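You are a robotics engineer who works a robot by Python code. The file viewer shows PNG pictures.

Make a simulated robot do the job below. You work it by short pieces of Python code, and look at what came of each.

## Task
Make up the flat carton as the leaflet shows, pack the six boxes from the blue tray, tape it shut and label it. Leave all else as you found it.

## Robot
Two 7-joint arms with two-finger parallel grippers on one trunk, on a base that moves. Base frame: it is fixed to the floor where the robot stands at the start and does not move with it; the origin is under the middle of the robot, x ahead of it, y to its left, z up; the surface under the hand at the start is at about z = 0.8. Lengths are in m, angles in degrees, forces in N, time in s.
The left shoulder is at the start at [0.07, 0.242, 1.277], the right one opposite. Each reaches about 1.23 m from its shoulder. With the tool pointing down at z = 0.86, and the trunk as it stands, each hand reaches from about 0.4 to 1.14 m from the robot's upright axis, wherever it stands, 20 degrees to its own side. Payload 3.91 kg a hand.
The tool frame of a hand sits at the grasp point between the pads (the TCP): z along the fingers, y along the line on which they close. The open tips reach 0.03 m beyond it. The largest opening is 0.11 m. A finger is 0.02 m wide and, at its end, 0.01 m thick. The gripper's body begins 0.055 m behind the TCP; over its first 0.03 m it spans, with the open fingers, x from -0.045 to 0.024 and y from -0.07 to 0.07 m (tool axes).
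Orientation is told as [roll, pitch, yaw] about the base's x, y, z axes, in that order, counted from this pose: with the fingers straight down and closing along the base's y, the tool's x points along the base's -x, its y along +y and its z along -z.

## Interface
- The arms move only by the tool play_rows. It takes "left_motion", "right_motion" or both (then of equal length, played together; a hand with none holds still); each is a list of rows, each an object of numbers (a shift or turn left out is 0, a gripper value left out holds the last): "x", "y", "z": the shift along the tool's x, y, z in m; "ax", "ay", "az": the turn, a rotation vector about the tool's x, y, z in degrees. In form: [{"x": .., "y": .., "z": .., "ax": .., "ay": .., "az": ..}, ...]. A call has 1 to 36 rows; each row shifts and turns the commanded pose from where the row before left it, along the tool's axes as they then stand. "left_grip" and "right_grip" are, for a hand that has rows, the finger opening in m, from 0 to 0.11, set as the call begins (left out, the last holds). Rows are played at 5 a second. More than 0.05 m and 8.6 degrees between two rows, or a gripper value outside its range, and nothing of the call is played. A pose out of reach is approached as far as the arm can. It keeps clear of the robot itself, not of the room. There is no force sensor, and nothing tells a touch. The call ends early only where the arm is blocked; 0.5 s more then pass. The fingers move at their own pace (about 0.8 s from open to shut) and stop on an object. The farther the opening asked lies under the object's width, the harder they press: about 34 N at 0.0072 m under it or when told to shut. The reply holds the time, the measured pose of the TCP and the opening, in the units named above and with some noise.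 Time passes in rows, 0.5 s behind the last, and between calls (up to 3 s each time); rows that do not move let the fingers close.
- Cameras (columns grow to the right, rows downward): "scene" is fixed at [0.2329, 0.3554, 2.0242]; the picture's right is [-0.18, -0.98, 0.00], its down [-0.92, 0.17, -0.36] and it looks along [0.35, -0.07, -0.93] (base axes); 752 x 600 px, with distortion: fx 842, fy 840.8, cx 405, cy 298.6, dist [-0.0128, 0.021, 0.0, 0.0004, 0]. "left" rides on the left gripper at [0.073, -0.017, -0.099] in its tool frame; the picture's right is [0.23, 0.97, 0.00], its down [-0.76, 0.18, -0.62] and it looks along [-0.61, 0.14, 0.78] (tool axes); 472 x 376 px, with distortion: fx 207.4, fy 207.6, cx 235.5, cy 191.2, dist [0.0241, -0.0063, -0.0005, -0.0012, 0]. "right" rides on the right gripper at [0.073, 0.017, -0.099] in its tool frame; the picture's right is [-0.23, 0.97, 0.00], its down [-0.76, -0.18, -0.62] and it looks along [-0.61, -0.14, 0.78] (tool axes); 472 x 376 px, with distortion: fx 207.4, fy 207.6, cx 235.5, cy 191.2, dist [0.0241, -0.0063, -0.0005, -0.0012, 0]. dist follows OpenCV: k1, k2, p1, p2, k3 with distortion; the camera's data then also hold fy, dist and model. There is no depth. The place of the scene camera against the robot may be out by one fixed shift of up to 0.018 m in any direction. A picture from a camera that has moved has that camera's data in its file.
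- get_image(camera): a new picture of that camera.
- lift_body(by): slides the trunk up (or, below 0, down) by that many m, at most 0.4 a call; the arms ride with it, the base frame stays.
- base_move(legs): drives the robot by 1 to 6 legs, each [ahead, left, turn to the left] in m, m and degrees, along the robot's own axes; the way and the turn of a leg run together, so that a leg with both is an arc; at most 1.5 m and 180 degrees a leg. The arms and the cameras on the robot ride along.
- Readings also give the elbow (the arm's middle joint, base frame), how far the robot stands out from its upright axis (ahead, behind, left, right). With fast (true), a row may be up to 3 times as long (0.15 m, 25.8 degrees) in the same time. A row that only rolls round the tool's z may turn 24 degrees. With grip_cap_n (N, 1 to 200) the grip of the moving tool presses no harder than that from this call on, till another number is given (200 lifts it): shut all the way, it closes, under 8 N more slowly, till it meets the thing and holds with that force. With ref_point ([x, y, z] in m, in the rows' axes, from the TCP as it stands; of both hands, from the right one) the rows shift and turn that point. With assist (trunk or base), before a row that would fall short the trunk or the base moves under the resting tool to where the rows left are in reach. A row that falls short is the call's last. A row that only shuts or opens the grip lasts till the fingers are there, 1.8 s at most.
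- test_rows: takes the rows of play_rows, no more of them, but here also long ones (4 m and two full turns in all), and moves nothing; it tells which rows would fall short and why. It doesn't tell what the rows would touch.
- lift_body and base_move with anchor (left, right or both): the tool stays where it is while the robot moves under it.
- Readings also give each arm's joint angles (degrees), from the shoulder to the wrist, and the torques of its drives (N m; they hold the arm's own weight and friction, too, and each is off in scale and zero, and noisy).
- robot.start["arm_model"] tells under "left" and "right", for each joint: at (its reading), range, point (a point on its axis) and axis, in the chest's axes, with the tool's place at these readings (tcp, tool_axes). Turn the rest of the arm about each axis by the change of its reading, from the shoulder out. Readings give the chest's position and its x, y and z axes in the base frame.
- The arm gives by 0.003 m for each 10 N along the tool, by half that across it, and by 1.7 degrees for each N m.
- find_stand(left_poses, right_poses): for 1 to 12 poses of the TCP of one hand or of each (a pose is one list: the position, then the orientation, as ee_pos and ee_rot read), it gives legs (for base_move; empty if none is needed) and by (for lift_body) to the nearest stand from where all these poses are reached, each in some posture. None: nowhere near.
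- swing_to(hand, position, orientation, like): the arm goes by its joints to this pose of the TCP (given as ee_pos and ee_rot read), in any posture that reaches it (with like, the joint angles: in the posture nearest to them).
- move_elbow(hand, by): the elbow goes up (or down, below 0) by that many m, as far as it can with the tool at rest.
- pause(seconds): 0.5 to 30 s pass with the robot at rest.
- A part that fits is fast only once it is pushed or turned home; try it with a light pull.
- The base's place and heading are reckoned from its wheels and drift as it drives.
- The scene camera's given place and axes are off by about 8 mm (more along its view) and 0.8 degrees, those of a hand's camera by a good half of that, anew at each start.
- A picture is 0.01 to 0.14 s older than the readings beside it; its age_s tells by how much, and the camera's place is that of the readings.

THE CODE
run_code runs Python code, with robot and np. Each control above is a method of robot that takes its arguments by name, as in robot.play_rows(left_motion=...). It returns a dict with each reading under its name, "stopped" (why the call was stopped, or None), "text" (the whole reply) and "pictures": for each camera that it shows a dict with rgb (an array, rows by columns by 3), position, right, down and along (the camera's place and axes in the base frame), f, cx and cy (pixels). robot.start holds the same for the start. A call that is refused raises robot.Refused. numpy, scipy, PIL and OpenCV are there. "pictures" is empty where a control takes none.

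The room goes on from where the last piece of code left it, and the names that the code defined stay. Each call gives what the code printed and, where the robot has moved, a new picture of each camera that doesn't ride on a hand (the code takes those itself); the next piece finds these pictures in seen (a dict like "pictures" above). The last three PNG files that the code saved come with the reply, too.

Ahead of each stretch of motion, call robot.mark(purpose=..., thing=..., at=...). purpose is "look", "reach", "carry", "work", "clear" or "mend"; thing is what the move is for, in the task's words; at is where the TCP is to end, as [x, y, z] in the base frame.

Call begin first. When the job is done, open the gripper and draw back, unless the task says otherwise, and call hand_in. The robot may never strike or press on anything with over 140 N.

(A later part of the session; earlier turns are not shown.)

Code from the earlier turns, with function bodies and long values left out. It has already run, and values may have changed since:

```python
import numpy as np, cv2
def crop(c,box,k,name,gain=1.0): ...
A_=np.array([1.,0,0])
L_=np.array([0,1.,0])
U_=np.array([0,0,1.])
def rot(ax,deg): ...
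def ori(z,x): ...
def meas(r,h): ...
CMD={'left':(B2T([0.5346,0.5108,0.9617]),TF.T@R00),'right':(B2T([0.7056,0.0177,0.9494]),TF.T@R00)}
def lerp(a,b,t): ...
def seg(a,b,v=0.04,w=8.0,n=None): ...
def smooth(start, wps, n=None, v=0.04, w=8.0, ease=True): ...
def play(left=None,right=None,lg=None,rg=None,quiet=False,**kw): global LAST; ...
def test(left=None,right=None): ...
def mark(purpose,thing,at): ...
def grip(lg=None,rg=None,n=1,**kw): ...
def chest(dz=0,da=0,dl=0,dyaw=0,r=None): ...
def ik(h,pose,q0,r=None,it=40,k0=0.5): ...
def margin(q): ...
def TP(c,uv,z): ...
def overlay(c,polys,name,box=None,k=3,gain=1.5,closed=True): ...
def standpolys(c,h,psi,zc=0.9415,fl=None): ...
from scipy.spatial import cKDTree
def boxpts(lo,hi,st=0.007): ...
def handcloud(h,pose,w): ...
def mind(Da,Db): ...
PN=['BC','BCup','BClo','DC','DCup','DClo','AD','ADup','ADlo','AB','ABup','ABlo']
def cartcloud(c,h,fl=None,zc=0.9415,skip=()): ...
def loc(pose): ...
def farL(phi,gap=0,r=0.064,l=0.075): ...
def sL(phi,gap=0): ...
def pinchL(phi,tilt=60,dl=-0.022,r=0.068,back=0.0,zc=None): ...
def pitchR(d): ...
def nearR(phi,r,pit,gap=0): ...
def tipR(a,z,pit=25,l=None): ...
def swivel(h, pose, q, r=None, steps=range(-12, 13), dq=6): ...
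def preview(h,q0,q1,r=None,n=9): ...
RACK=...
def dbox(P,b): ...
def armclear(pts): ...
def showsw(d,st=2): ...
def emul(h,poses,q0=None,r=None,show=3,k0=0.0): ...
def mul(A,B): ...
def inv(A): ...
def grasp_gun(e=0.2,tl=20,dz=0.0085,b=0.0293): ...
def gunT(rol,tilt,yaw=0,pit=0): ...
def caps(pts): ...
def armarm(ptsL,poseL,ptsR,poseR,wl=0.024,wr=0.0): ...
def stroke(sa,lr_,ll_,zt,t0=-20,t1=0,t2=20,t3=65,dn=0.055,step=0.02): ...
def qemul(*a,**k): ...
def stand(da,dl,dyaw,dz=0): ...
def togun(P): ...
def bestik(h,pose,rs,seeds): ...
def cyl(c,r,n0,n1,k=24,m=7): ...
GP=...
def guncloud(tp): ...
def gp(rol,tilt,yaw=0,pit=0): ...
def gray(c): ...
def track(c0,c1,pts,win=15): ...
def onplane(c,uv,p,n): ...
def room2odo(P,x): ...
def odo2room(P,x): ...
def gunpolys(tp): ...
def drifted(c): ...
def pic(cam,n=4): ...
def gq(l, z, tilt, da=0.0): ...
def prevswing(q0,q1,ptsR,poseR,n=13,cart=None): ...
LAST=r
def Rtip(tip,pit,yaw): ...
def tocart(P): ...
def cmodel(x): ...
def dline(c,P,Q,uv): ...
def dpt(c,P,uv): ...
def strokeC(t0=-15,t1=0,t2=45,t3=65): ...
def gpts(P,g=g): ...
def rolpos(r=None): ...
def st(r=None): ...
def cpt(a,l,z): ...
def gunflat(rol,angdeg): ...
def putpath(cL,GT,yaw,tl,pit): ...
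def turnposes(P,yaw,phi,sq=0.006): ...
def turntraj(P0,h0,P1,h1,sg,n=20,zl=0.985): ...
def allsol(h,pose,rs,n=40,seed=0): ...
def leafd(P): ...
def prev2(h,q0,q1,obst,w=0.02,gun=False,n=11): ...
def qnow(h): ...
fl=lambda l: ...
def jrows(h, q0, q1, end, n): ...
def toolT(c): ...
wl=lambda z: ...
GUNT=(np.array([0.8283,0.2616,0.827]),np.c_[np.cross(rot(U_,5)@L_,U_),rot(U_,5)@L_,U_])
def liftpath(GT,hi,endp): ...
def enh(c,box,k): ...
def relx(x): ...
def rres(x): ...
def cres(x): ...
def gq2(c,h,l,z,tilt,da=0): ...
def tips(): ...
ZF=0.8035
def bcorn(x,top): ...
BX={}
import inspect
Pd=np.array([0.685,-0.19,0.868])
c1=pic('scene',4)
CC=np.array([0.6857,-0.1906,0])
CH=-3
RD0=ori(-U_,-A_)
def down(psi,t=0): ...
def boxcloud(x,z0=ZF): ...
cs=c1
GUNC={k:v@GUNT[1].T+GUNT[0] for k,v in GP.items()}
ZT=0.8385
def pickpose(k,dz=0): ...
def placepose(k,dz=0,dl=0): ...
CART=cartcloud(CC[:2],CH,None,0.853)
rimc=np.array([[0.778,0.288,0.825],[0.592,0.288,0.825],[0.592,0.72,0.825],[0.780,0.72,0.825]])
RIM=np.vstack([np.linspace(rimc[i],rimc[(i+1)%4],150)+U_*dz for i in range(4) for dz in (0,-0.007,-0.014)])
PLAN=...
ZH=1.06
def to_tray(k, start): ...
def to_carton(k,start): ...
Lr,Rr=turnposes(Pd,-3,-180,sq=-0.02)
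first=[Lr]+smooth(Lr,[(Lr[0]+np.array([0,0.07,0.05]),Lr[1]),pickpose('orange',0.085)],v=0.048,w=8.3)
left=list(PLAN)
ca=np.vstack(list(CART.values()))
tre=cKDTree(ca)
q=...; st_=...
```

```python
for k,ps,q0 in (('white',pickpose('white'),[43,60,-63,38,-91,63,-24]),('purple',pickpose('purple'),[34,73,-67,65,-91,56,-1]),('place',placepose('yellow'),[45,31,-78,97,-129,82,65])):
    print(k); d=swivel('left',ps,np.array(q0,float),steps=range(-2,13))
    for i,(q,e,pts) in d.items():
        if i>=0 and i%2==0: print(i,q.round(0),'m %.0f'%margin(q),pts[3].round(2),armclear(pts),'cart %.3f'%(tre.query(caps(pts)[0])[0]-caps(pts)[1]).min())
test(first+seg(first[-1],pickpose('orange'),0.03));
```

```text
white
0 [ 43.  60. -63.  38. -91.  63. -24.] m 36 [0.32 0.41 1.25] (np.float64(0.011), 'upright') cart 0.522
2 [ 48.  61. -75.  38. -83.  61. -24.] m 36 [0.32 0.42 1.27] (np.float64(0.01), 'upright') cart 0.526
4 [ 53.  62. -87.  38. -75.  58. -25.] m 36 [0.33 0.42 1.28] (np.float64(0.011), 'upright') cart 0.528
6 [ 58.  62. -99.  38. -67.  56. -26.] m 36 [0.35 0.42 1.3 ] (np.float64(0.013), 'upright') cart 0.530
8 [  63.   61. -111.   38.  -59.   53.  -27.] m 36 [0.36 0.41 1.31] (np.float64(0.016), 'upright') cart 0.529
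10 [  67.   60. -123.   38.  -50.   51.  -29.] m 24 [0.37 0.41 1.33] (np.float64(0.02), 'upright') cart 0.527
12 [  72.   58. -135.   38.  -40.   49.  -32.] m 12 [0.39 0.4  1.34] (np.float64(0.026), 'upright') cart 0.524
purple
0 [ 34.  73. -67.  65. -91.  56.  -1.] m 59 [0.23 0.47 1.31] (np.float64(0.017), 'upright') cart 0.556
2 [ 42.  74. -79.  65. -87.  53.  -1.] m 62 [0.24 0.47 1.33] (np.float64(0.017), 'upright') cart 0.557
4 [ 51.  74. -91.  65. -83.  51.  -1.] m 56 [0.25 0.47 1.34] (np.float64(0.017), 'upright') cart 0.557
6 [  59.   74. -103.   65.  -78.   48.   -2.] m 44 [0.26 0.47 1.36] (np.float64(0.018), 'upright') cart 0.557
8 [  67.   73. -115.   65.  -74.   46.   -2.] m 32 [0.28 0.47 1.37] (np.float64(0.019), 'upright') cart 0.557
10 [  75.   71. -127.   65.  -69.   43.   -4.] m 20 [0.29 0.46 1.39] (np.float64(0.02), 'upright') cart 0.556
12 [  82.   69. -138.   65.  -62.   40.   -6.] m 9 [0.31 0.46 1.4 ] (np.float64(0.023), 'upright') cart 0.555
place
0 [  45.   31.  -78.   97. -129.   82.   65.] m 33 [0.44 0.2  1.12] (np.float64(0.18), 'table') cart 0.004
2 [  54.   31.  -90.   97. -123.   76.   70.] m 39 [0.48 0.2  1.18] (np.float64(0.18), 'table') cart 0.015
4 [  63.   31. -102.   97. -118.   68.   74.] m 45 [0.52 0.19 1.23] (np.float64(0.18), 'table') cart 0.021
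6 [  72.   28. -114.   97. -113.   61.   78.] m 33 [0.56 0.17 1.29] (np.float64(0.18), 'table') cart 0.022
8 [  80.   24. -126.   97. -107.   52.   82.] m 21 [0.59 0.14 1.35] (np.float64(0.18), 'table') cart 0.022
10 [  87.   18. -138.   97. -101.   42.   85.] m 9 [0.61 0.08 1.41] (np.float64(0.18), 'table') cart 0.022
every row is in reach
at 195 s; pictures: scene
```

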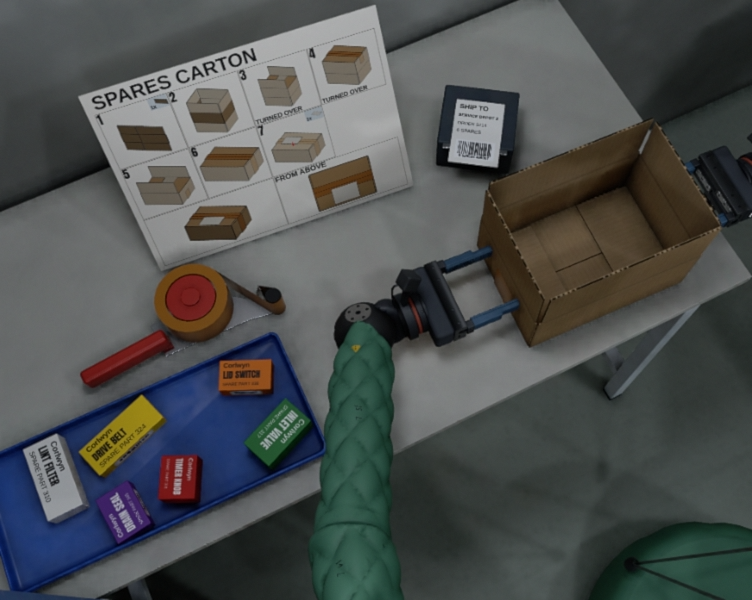

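```python
print(LAST['text'][-900:])
for dz,da,dl,dy in ((0,0,0,0),(0.04,0,0,0),(0.07,0,0,0),(0.10,0,0,0),(0.0,0.1,-0.1,0),(0.05,0.1,-0.08,0),(0.05,0,0,-10),(0.1,0.12,0,0),(0.1,0.12,-0.04,0)):
    rs=chest(dz,da,dl,0)
    if dy: rs={'chest position':rs['chest position'],'chest axes':(rot(U_,dy)@np.array(rs['chest axes']).T).T}
    s='%s '%((dz,da,dl,dy),)
    for k,ps,q0 in (('white',pickpose('white'),[53,62,-87,38,-75,58,-25]),('white+4',pickpose('white',0.045),[53,62,-87,38,-75,58,-25]),('purple',pickpose('purple'),[51,74,-91,65,-83,51,-1]),('purple+4',pickpose('purple',0.045),[51,74,-91,65,-83,51,-1])):
        q,e,pts=ik('left',ps,np.array(q0,float),rs,it=25,k0=0); s+=' %s j4 %.0f e%.3f c %.3f |'%(k,q[3],e,armclear(pts)[0])
    q,e,pts=ik('left',placepose('yellow'),np.array([54,31,-90,97,-123,76,70.]),rs,it=25,k0=0); s+=' cart %.3f'%(tre.query(caps(pts)[0])[0]-caps(pts)[1]).min()
    print(s)
d=swivel('left',pickpose('white'),np.array([43,60,-63,38,-91,63,-24.]),steps=range(-16,17))
for i,(q,e,pts) in d.items():
    if i<0 and i%3==0: print(i,q.round(0),'m %.0f'%margin(q),pts[1].round(2),pts[3].round(2),armclear(pts))
```

```text
0.8682]
left_ee_rot: [161.4, 89.9, -95.6]
left_gripper_width: 0.0801
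left_joint angles: [26.0, 46.2, -55.0, 75.1, -25.4, 69.1, -117.9]
left_joint torques: [27.55, 10.31, 9.81, 16.97, 0.56, -0.31, -0.11]
left_elbow: [0.1818, 0.4002, 1.1117]
right_ee_pos: [0.7479, -0.1485, 0.8695]
right_ee_rot: [65.1, 89.6, -11.8]
right_gripper_width: 0.0807
right_joint angles: [24.1, 32.8, -53.1, 81.0, -38.2, 54.2, -110.1]
right_joint torques: [33.61, -3.44, 4.53, 20.21, 0.82, 0.68, 0.3]
right_elbow: [0.4647, -0.6847, 1.037]
left joints allow a turn about the tool's z of: [70.0, -330.0]
right joints allow a turn about the tool's z of: [340.0, -70.0]
trunk travel left (down, up): [-0.902, 0.038]
robot x, y, heading: [0.0717, -0.2517, 13.7]
stands out: [0.749, 0.27, 0.707, 0.61]
chest position: [0.0828, -0.2502, 1.456]
chest axes: [[0.9723, 0.2336, -0.0077], [-0.2336, 0.9723, -0.0013], [0.0072, 0.003, 1.0]]
(0, 0, 0, 0)  white j4 38 e0.000 c 0.011 | white+4 j4 45 e0.000 c 0.001 | purple j4 65 e0.000 c 0.017 | purple+4 j4 70 e0.000 c 0.015 | cart 0.015
(0.04, 0, 0, 0)  white j4 29 e0.000 c 0.025 | white+4 j4 39 e0.000 c 0.010 | purple j4 61 e0.000 c 0.020 | purple+4 j4 66 e0.000 c 0.017 | cart 0.017
(0.07, 0, 0, 0)  white j4 17 e0.000 c 0.040 | white+4 j4 33 e0.000 c 0.019 | purple j4 57 e0.000 c 0.023 | purple+4 j4 63 e0.000 c 0.019 | cart 0.018
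(0.1, 0, 0, 0)  white j4 5 e0.015 c 0.054 | white+4 j4 24 e0.000 c 0.031 | purple j4 52 e0.000 c 0.026 | purple+4 j4 59 e0.000 c 0.022 | cart 0.019
(0.0, 0.1, -0.1, 0)  white j4 31 e0.000 c 0.044 | white+4 j4 40 e0.000 c 0.034 | purple j4 62 e0.000 c 0.033 | purple+4 j4 66 e0.000 c 0.030 | cart 0.019
(0.05, 0.1, -0.08, 0)  white j4 27 e0.000 c 0.047 | white+4 j4 38 e0.000 c 0.035 | purple j4 59 e0.000 c 0.033 | purple+4 j4 65 e0.000 c 0.030 | cart 0.020
(0.05, 0, 0, -10)  white j4 34 e0.000 c 0.027 | white+4 j4 42 e0.000 c 0.015 | purple j4 63 e0.000 c 0.025 | purple+4 j4 68 e0.000 c 0.021 | cart 0.021
(0.1, 0.12, 0, 0)  white j4 46 e0.000 c 0.014 | white+4 j4 53 e0.000 c 0.003 | purple j4 68 e0.000 c 0.019 | purple+4 j4 74 e0.000 c 0.015 | cart 0.022
(0.1, 0.12, -0.04, 0)  white j4 35 e0.000 c 0.035 | white+4 j4 44 e0.000 c 0.022 | purple j4 62 e0.000 c 0.029 | purple+4 j4 68 e0.000 c 0.025 | cart 0.022
-15 [  31.   38.   24.   38. -163.   84.  -40.] m 1 [ 0.08 -0.03  1.46] [0.34 0.31 1.12] (np.float64(0.041), 'upright')
-12 [  29.   44.    8.   38. -148.   81.  -35.] m 16 [ 0.08 -0.03  1.46] [0.32 0.34 1.14] (np.float64(0.03), 'upright')
-9 [  29.   49.   -9.   38. -131.   77.  -30.] m 33 [ 0.08 -0.03  1.46] [0.3  0.37 1.16] (np.float64(0.02), 'upright')
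-6 [  31.   54.  -27.   38. -116.   72.  -26.] m 36 [ 0.08 -0.03  1.46] [0.3  0.39 1.19] (np.float64(0.014), 'upright')
-3 [  36.   58.  -45.   38. -103.   68.  -25.] m 36 [ 0.08 -0.03  1.46] [0.31 0.41 1.22] (np.float64(0.011), 'upright')
at 195 s; pictures: none, as the robot has not moved
```

```python
PLAN['orange'].update(off=-0.008,w=0.062)
PLAN['white'].update(psi=BX['white'][2],off=0.025)
Lr,Rr=turnposes(Pd,-3,-180,sq=-0.012); Rr2=turnposes(Pd,-3,-180,sq=-0.035)[1]
mark('clear','carton (let go)',Lr[0])
play([Lr],[Rr],quiet=True)
first=smooth(Lr,[(Lr[0]+np.array([0,0.07,0.05]),Lr[1]),pickpose('orange',0.07)],v=0.048,w=8.3)
mark('reach','orange box',pickpose('orange')[0])
r=play(first,[Rr2],lg=0.062)
cL=pic('left',4); cs=pic('scene',4)
overlay(cL,[bcorn(v,True) for v in BX.values()]+[rimc],'l.png',None,3,1.3)
overlay(cs,standpolys(CC[:2],CH,CH+90,0.853),'s.png',(440,70,752,360),4,1.3)
```

```text
left p [0.7328 0.3352 0.9116] err mm [1.4 1.1 3.1] rot err [-0.1 -0.2  0.1] w 0.062 q [49.3, 68.7, -74.2, 85.2, -103.1, 66.1, -94.1] tq [28.12, 25.99, 14.88, 3.67, -0.3, -0.68, -0.14] elb [0.29 0.46 1.31]
right p [ 0.6719 -0.3864  0.8697] err mm [-2.8  1.3  1.7] rot err [ 0.  -0.6 -0.3] w 0.0802 q [23.5, 35.1, -52.3, 81.1, -36.5, 56.2, -111.2] tq [31.64, 11.73, 10.91, 13.85, 0.56, 0.38, 0.13] elb [ 0.24 -0.81  1.04]
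t 199.1 stopped None chest [0.0814, -0.248, 1.456]
at 199 s; pictures: scene, l.png, s.png
```

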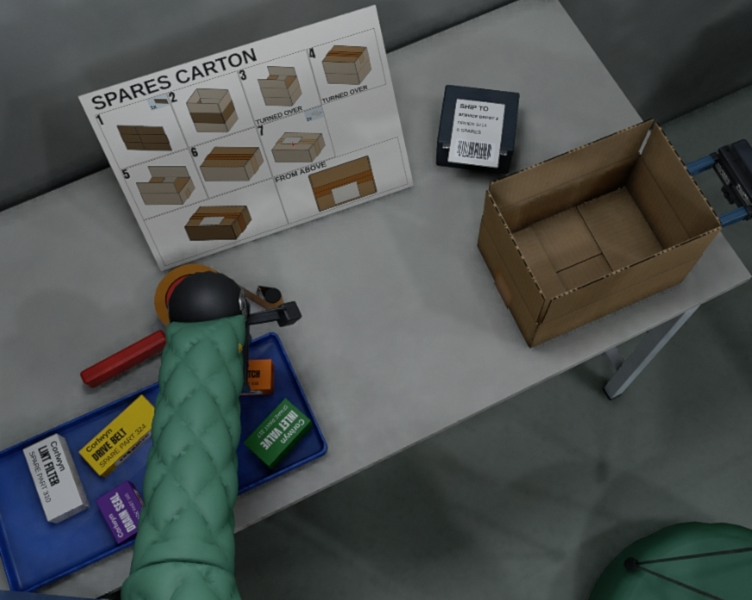

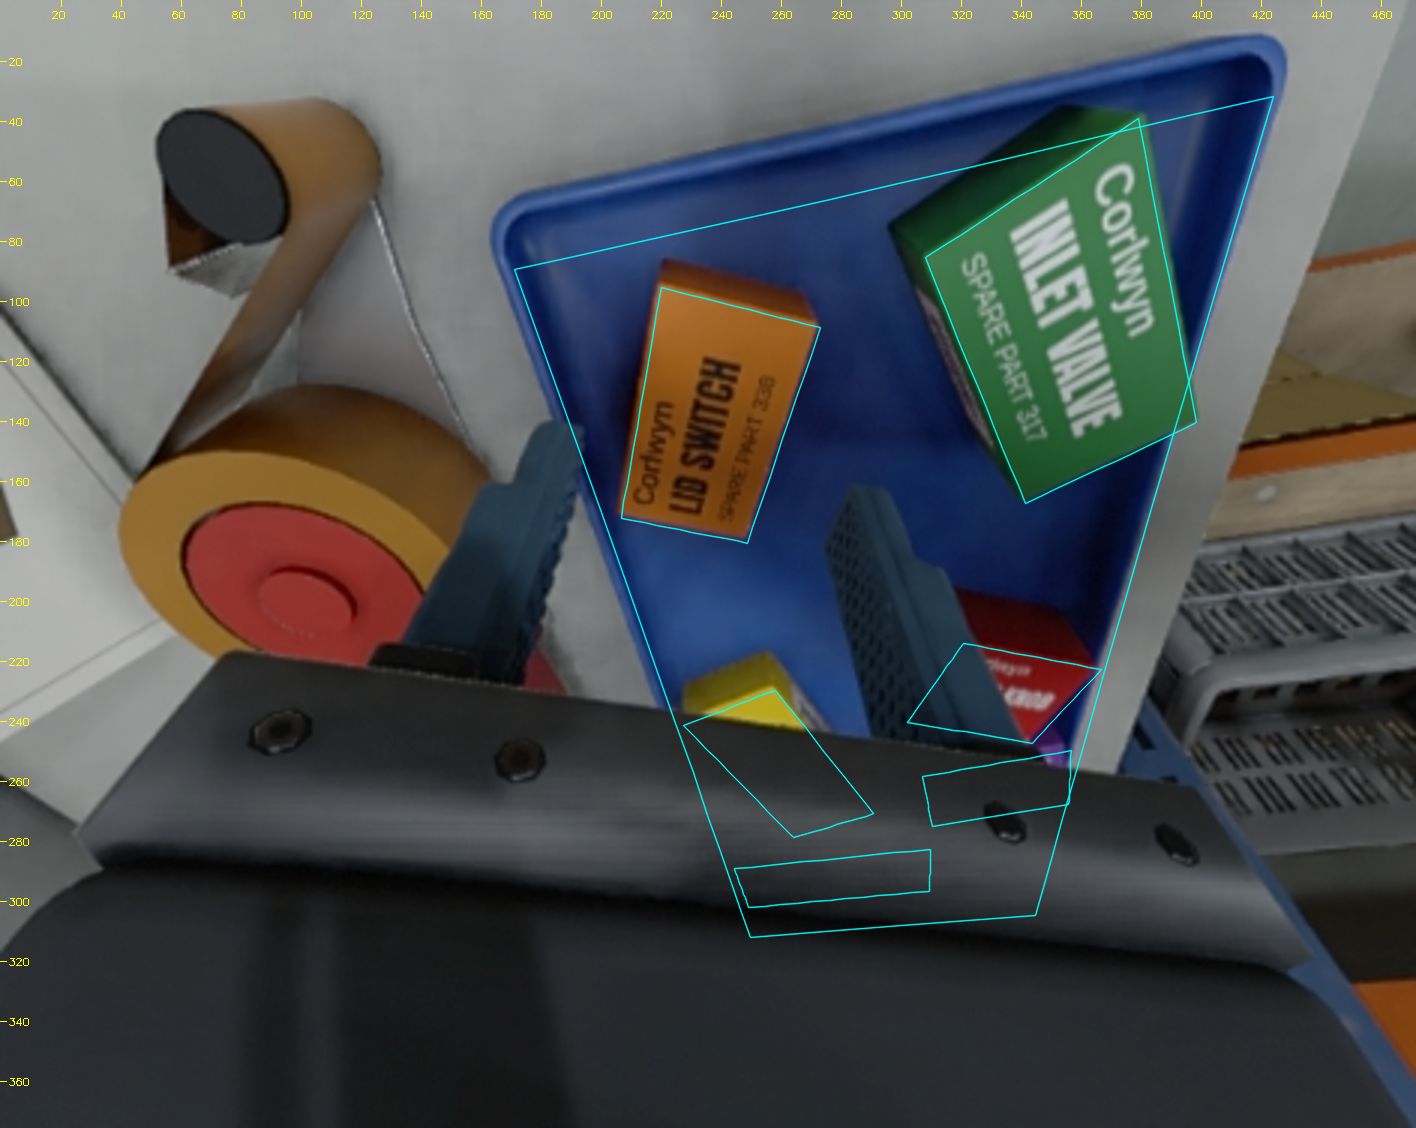

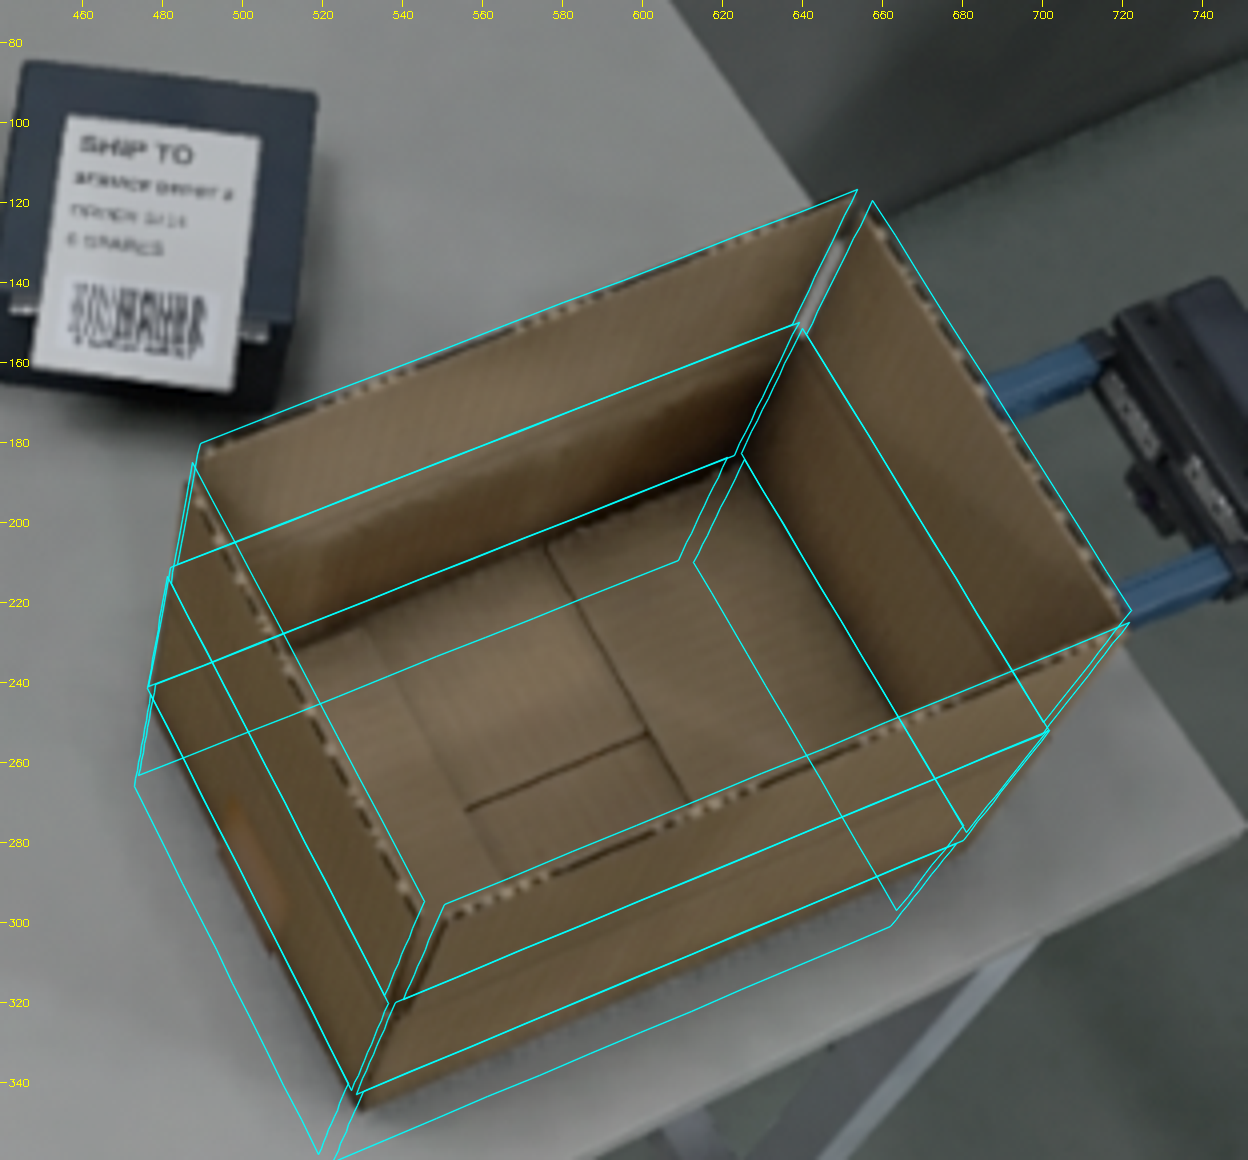

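```python
for nm,uv,z in (('bottom near-left',(529.3,347),0.8005),('bottom near-right',(680.5,281.5),0.8005),('bottom far-left',(477,245),0.8005),('crease far-right',(639.5,152.5),0.901),('crease near-left',(539,322),0.901),('top near-left',(549,299.5),0.99),('top far-left',(490.5,182),0.99),('top far-right',(652,119),0.99),('top near-right',(719,229),0.99),('floor far right',(625,185),0.806)):
    P=TP(cs,uv,z)[0]; print(nm,(rot(U_,-CH)@(P-CC)).round(4))
k='orange'; pp=pickpose(k,-0.002)
play(seg(CMD['left'],pickpose(k,0.008),0.032)+[pp],quiet=True)
r=grip(lg=0.0,grip_cap_n=20)
cL=pic('left',2); crop(cL,(0,0,472,376),2,'l.png',1.3)
```

```text
bottom near-left [-0.0973  0.1311  0.8005]
bottom near-right [-0.0943 -0.1295  0.8005]
bottom far-left [0.0857 0.1319 0.8005]
crease far-right [ 0.0886 -0.1299  0.901 ]
crease near-left [-0.0937  0.1295  0.901 ]
top near-left [-0.0945  0.13    0.99  ]
top far-left [0.0902 0.1255 0.99  ]
top far-right [ 0.0912 -0.1253  0.99  ]
top near-right [-0.094  -0.1227  0.99  ]
floor far right [ 0.0857 -0.1294  0.806 ]
left p [0.7326 0.334  0.8362] err mm [ 1.1 -0.1 -0.3] rot err [-0.2 -0.   0.3] w 0.0444 q [45.8, 64.4, -75.1, 78.7, -104.0, 61.2, -96.1] tq [27.74, 27.18, 13.96, 3.58, -0.43, -0.52, -0.24] elb [0.3  0.44 1.28]
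t 201.2 stopped None chest [0.0815, -0.2483, 1.456]
at 201 s; pictures: scene, l.png
```

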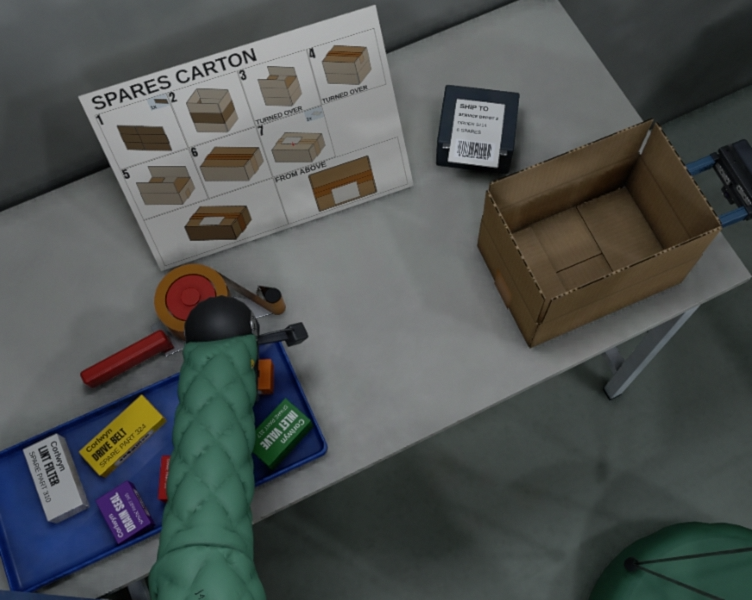

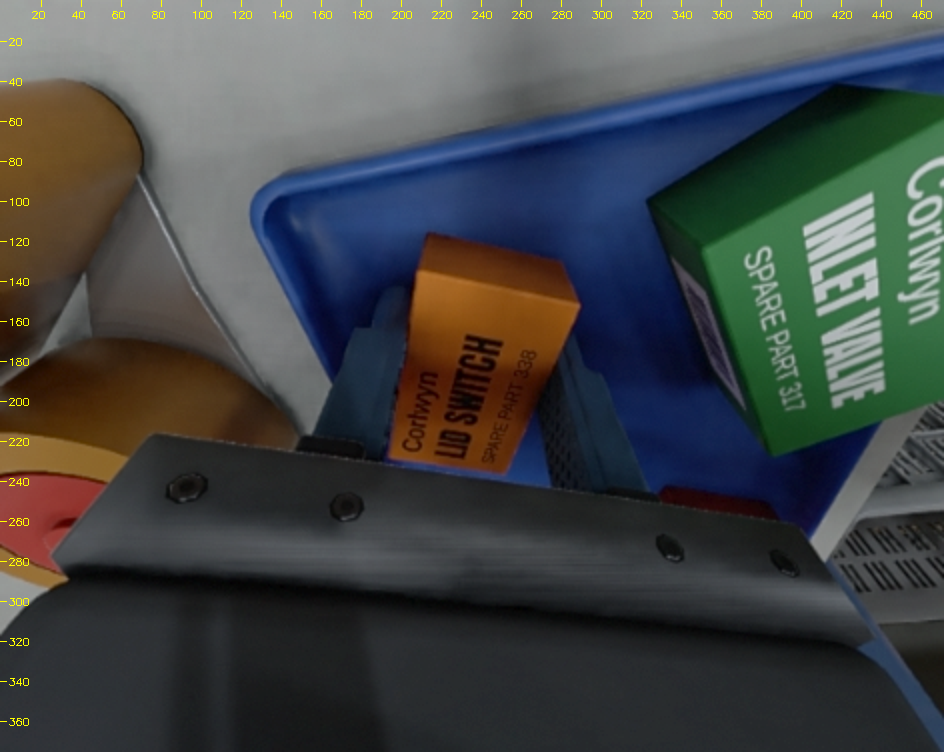

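```python
CC=np.array([0.6830,-0.1903,0]); CART=cartcloud(CC[:2],CH,None,0.853); tre=cKDTree(np.vstack(list(CART.values())))
ZG={'orange':meas(LAST,'left')[0][2]}
def placepose(k,dz=0,dl=0):
    P=PLAN[k]; a,l,z,ps=P['pl']; return loc((np.array([a,l+dl,z+ZG.get(k,0.8365)-ZF+dz]),down(ps,P.get('t',0))))
def yawpath(start,wps,psis,v=0.048,w=8.3):
    return smooth(start,[(np.array(p,float),down(s)) for p,s in zip(wps,psis)],v=v,w=w)
k='orange'; s0=CMD['left']; top=placepose(k)[0].copy(); top[2]=ZH
up=s0[0]+U_*0.07; mid=up+(top-up)*0.68; mid[2]=ZH+0.005; p0=PLAN[k]['psi']; p1=CH
P=yawpath(s0,[up,mid,top,top-U_*0.04],[p0,p0+(p1-p0)*0.75,p1,p1])
def heldcloud(k,pose):
    g=pickpose(k); g=(np.r_[g[0][:2],ZG.get(k,0.8365)],g[1]); Q=(boxcloud(BX[k])-g[0])@g[1]; return Q@pose[1].T+pose[0]
print(len(P),'box-carton %.3f'%min(tre.query(heldcloud(k,p))[0].min() for p in P))
mark('carry','orange box',placepose(k)[0])
r=play(P)
cL=pic('left',4)
overlay(cL,[p for n,p in zip(PN,standpolys(CC[:2],CH,CH+90,0.853)) if not n.endswith('lo')],'l.png',None,3,1.3)
```

```text
15 box-carton 0.018
left p [ 0.7116 -0.1914  1.019 ] err mm [ 0.7  0.4 -1. ] rot err [-0.3 -0.2 -0. ] w 0.0444 q [62.0, 38.7, -80.9, 105.9, -113.7, 86.9, -114.1] tq [38.64, 6.93, 15.28, 7.79, -0.5, -0.62, -0.1] elb [0.49 0.26 1.25]
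t 205.4 stopped None chest [0.0838, -0.2512, 1.4547]
at 205 s; pictures: scene, l.png
```

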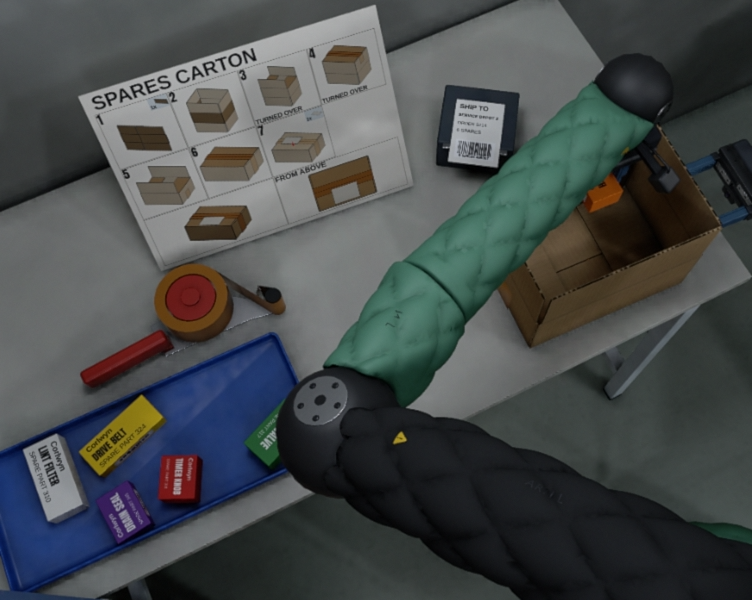

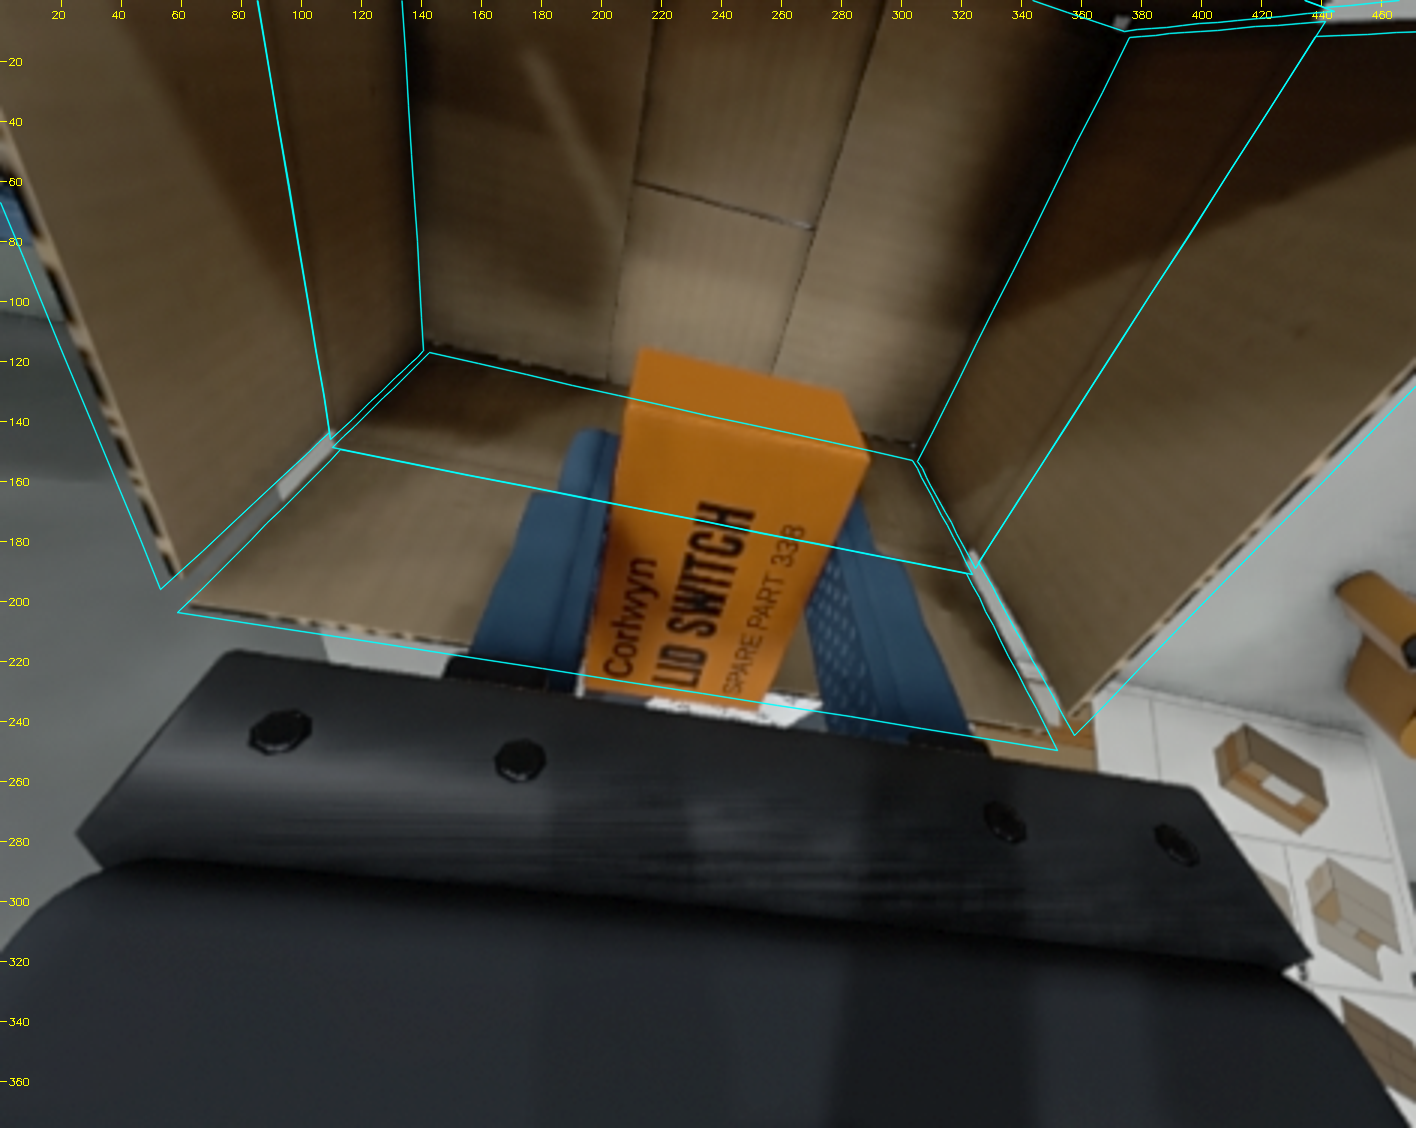

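```python
def lower(k,dz=0.0):
    P=smooth(CMD['left'],[placepose(k,0.012)],v=0.045)+[placepose(k,0.003+dz),placepose(k,dz)]
    return play(P)
def to_pre(k,psi0,dzp=0.06):
    s0=CMD['left']; up=s0[0].copy(); up[2]=ZH-0.005; pre=pickpose(k,dzp)[0]; mid=up+(pre-up)*0.27; mid[2]=ZH-0.005
    p1=PLAN[k]['psi_u'] if 'psi_u' in PLAN[k] else PLAN[k]['psi']
    fr=[0,0,0.3,0.65,1]; wp=[up,mid,(mid+pre)/2+U_*0.01,pre]
    return yawpath(s0,wp,[psi0+(p1-psi0)*f for f in fr[1:]])
def chk(P,w=0.065,held=None):
    o=qemul('left',P); cl=min(armclear(x[2]) for x in o)
    print(len(P),'rows; rack',cl,'margin %.0f'%min(margin(x[0]) for x in o),'q',o[-1][0].round(0),'arm-carton %.3f'%min((tre.query(caps(x[2])[0])[0]-caps(x[2])[1]).min() for x in o),'hand-carton',min(mind(handcloud('left',p,w),CART)[0] for p in P),
          '' if held is None else 'box-carton %.3f'%min(tre.query(heldcloud(held,p))[0].min() for p in P))
    return cl[0]
k='orange'; chk(seg(CMD['left'],placepose(k)),0.045,k)
lower(k,-0.0005)
mark('clear','orange box (let go)',placepose(k)[0])
grip(lg=0.066,quiet=True)
P=to_pre('red',CH); c_=chk(P)
mark('reach','red box',pickpose('red')[0])
r=play(P,lg=0.068)
cL=pic('left',4); cs=pic('scene',3)
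up_=RACK['upright']; UP=[[[a,l,z] for z in (0.3,1.3)] for a in (up_[0][0],up_[1][0]) for l in (up_[0][1],up_[1][1])]
overlay(cL,[bcorn(v,True) for j,v in BX.items() if j!='orange']+[rimc]+UP,'l.png',None,3,1.3)
```

```text
5 rows; rack (np.float64(0.174), 'table') margin 30 q [  53.   34.  -86.   92. -121.   75. -119.] arm-carton 0.019 hand-carton (17, 'body', 'BC') box-carton 0.018
left p [ 0.7115 -0.1912  0.8361] err mm [ 0.5  0.6 -0.6] rot err [ 0.2 -0.2  0.1] w 0.0444 q [53.7, 34.1, -86.5, 92.7, -122.1, 74.9, -118.0] tq [38.13, 6.86, 14.84, 8.49, -0.38, -0.63, -0.18] elb [0.47 0.23 1.18]
t 207.2 stopped None chest [0.0838, -0.2517, 1.4547]
25 rows; rack (np.float64(0.066), 'beam_hi') margin 26 q [ 39.  78. -70.  81. -95.  59. -19.] arm-carton 0.035 hand-carton (17, 'body', 'BCup') 
left p [0.6395 0.4818 0.8985] err mm [ 0.9  2.1 -0. ] rot err [-0.   0.1 -0.1] w 0.0677 q [38.8, 78.5, -69.4, 82.4, -96.0, 59.0, -18.5] tq [20.58, 35.91, 14.45, 1.72, -0.51, -0.46, -0.1] elb [0.2  0.49 1.35]
t 213.9 stopped None chest [0.0793, -0.2478, 1.4556]
at 214 s; pictures: scene, l.png
```

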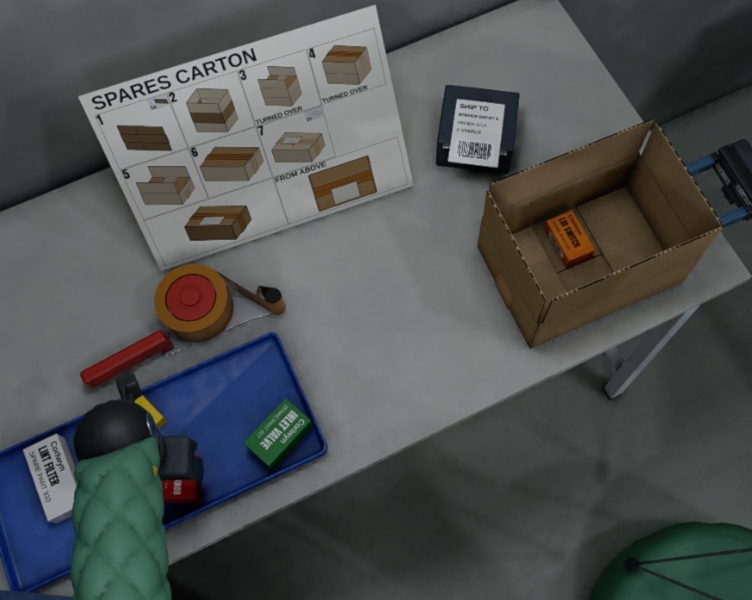

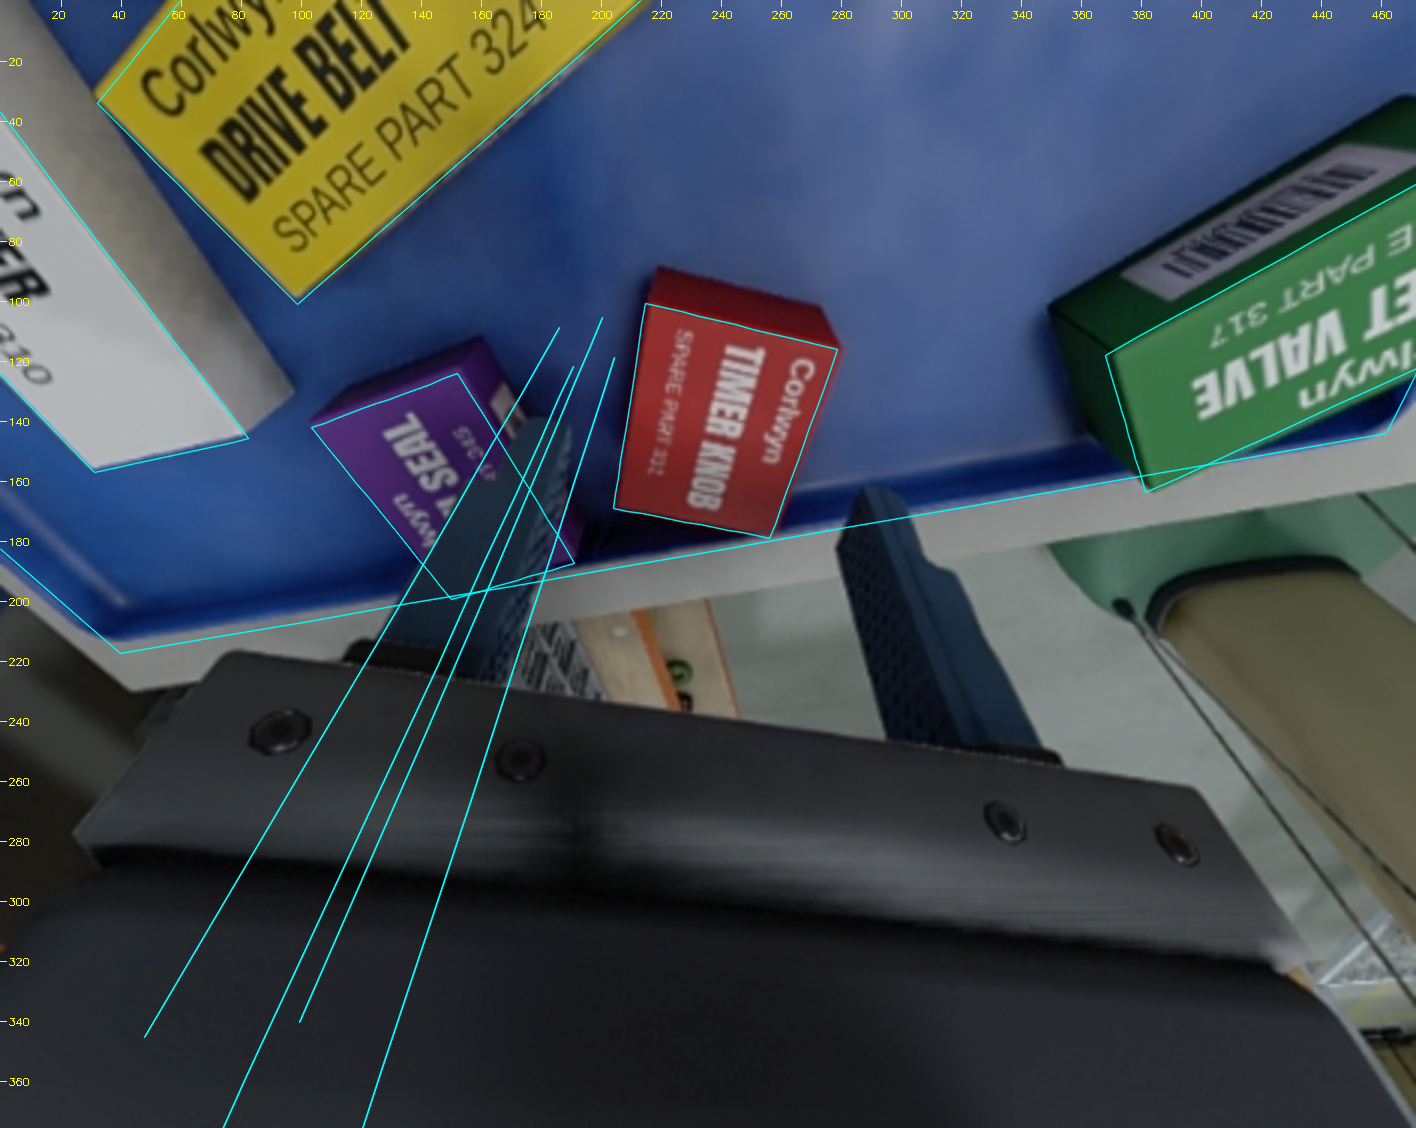

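```python
def pick(k):
    play(smooth(CMD['left'],[pickpose(k,0.006)],v=0.04,ease=False)+[pickpose(k,-0.0015)],quiet=True)
    r=grip(lg=0.0,grip_cap_n=20); ZG[k]=meas(r,'left')[0][2]
    assert abs(r['left_gripper_width']-BX[k][4])<0.004, 'width'
def carry_path(k,p0,p1,up_h=0.07):
    s0=CMD['left']; top=placepose(k)[0].copy(); top[2]=ZH+PLAN[k].get('dz',0)
    up=s0[0]+U_*up_h; mid=up+(top-up)*0.72; mid[2]=top[2]+0.005; m0=(up+mid)/2+U_*0.01
    return yawpath(s0,[up,m0,mid,top,placepose(k,0.10)[0],placepose(k,0.012)[0]],[p0+(p1-p0)*f for f in (0,0.42,0.8,1,1,1)])+[placepose(k,0.003),placepose(k,-0.0005)]
k='red'; pick(k)
PLAN['red']['pl']=(0.032,0.0,0.8040+0.028,0)
P=carry_path(k,PLAN[k]['psi'],CH); chk(P,0.05,k)
mark('carry','red box',placepose(k)[0])
r=play(P)
cL=pic('left',3); crop(cL,(0,0,472,376),2,'l.png',1.3)
```

```text
left p [0.6398 0.479  0.8356] err mm [ 1.3 -0.7 -1.4] rot err [ 0.1  0.2 -0.1] w 0.0486 q [36.5, 74.2, -70.2, 77.2, -97.0, 55.6, -19.6] tq [21.34, 36.64, 13.08, 1.54, -0.5, -0.62, -0.1] elb [0.22 0.48 1.32]
t 216.4 stopped None chest [0.079, -0.2476, 1.4551]
27 rows; rack (np.float64(0.061), 'beam_hi') margin 25 q [  53.   34.  -83.   93. -121.   78. -120.] arm-carton 0.031 hand-carton (13, 'body', 'BCup') box-carton 0.029
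left p [ 0.717  -0.194   0.8658] err mm [ 2.1 -2.   2.2] rot err [-0.  -0.1 -0.1] w 0.0486 q [54.2, 34.7, -84.4, 94.6, -121.3, 77.3, -118.1] tq [33.59, 6.43, 11.88, 8.14, -0.1, -0.53, -0.13] elb [0.47 0.23 1.19]
t 222.0 stopped None chest [0.0834, -0.2519, 1.4568]
at 222 s; pictures: scene, l.png
```

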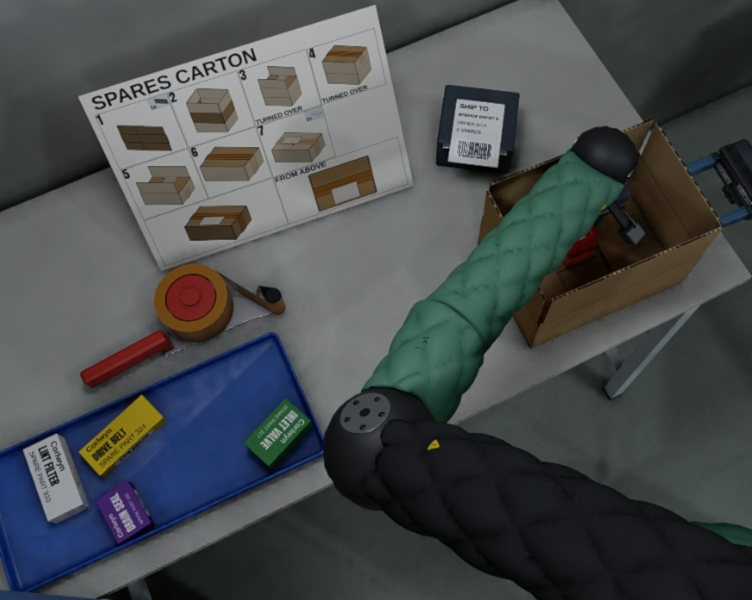

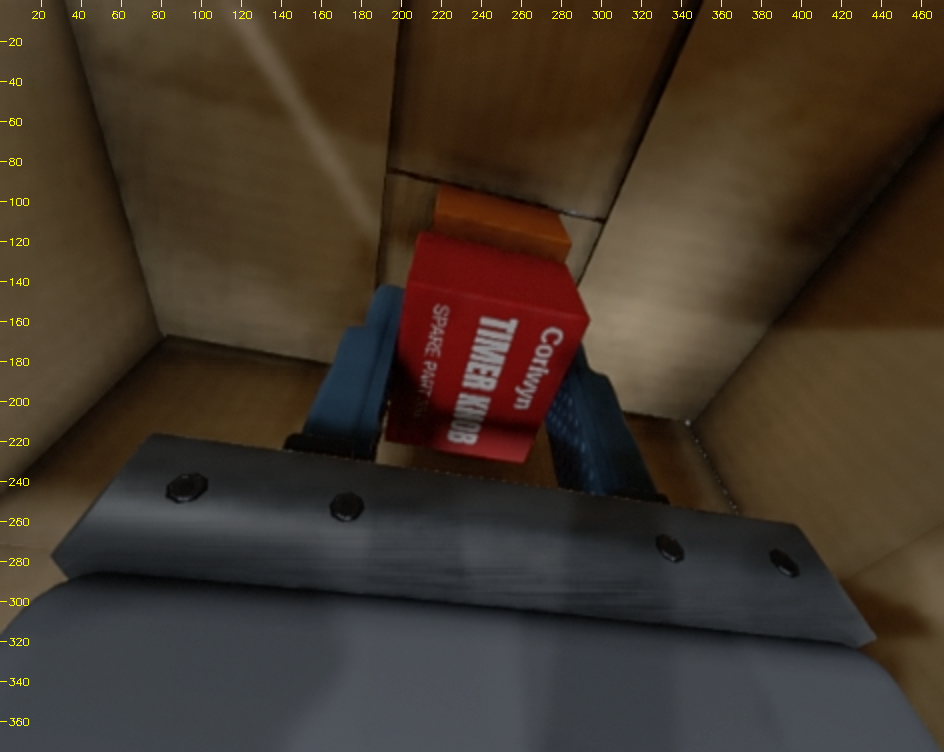

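```python
mark('clear','red box (let go)',placepose('red')[0])
grip(lg=0.063,quiet=True)
P=to_pre('yellow',CH,0.05); c_=chk(P)
mark('reach','yellow box',pickpose('yellow')[0])
r=play(P)
cL=pic('left',4); cs=pic('scene',3)
def tipsq(k): 
    p,R=pickpose(k); w=PLAN[k]['w']/2
    return [np.array([[x,s*y,0.015] for x,y in ((-.01,w),(.01,w),(.01,w+.01),(-.01,w+.01))])@R.T+p for s in (1,-1)]
overlay(cL,[bcorn(BX[j],True) for j in ('yellow','white','purple')]+[rimc]+tipsq('yellow'),'l.png',None,3,1.3)
```

```text
21 rows; rack (np.float64(0.055), 'upright') margin 26 q [ 45.  67. -68.  58. -93.  64. -79.] arm-carton 0.053 hand-carton (13, 'body', 'BCup') 
left p [0.7298 0.5417 0.8877] err mm [ 1.  -3.6 -0.8] rot err [ 0.  -0.1 -0. ] w 0.0631 q [45.1, 68.2, -68.1, 61.4, -94.4, 64.2, -76.2] tq [25.71, 31.83, 13.37, 1.01, -0.49, -0.47, -0.21] elb [0.28 0.45 1.3 ]
t 228.4 stopped None chest [0.0802, -0.2481, 1.4556]
at 228 s; pictures: scene, l.png
```

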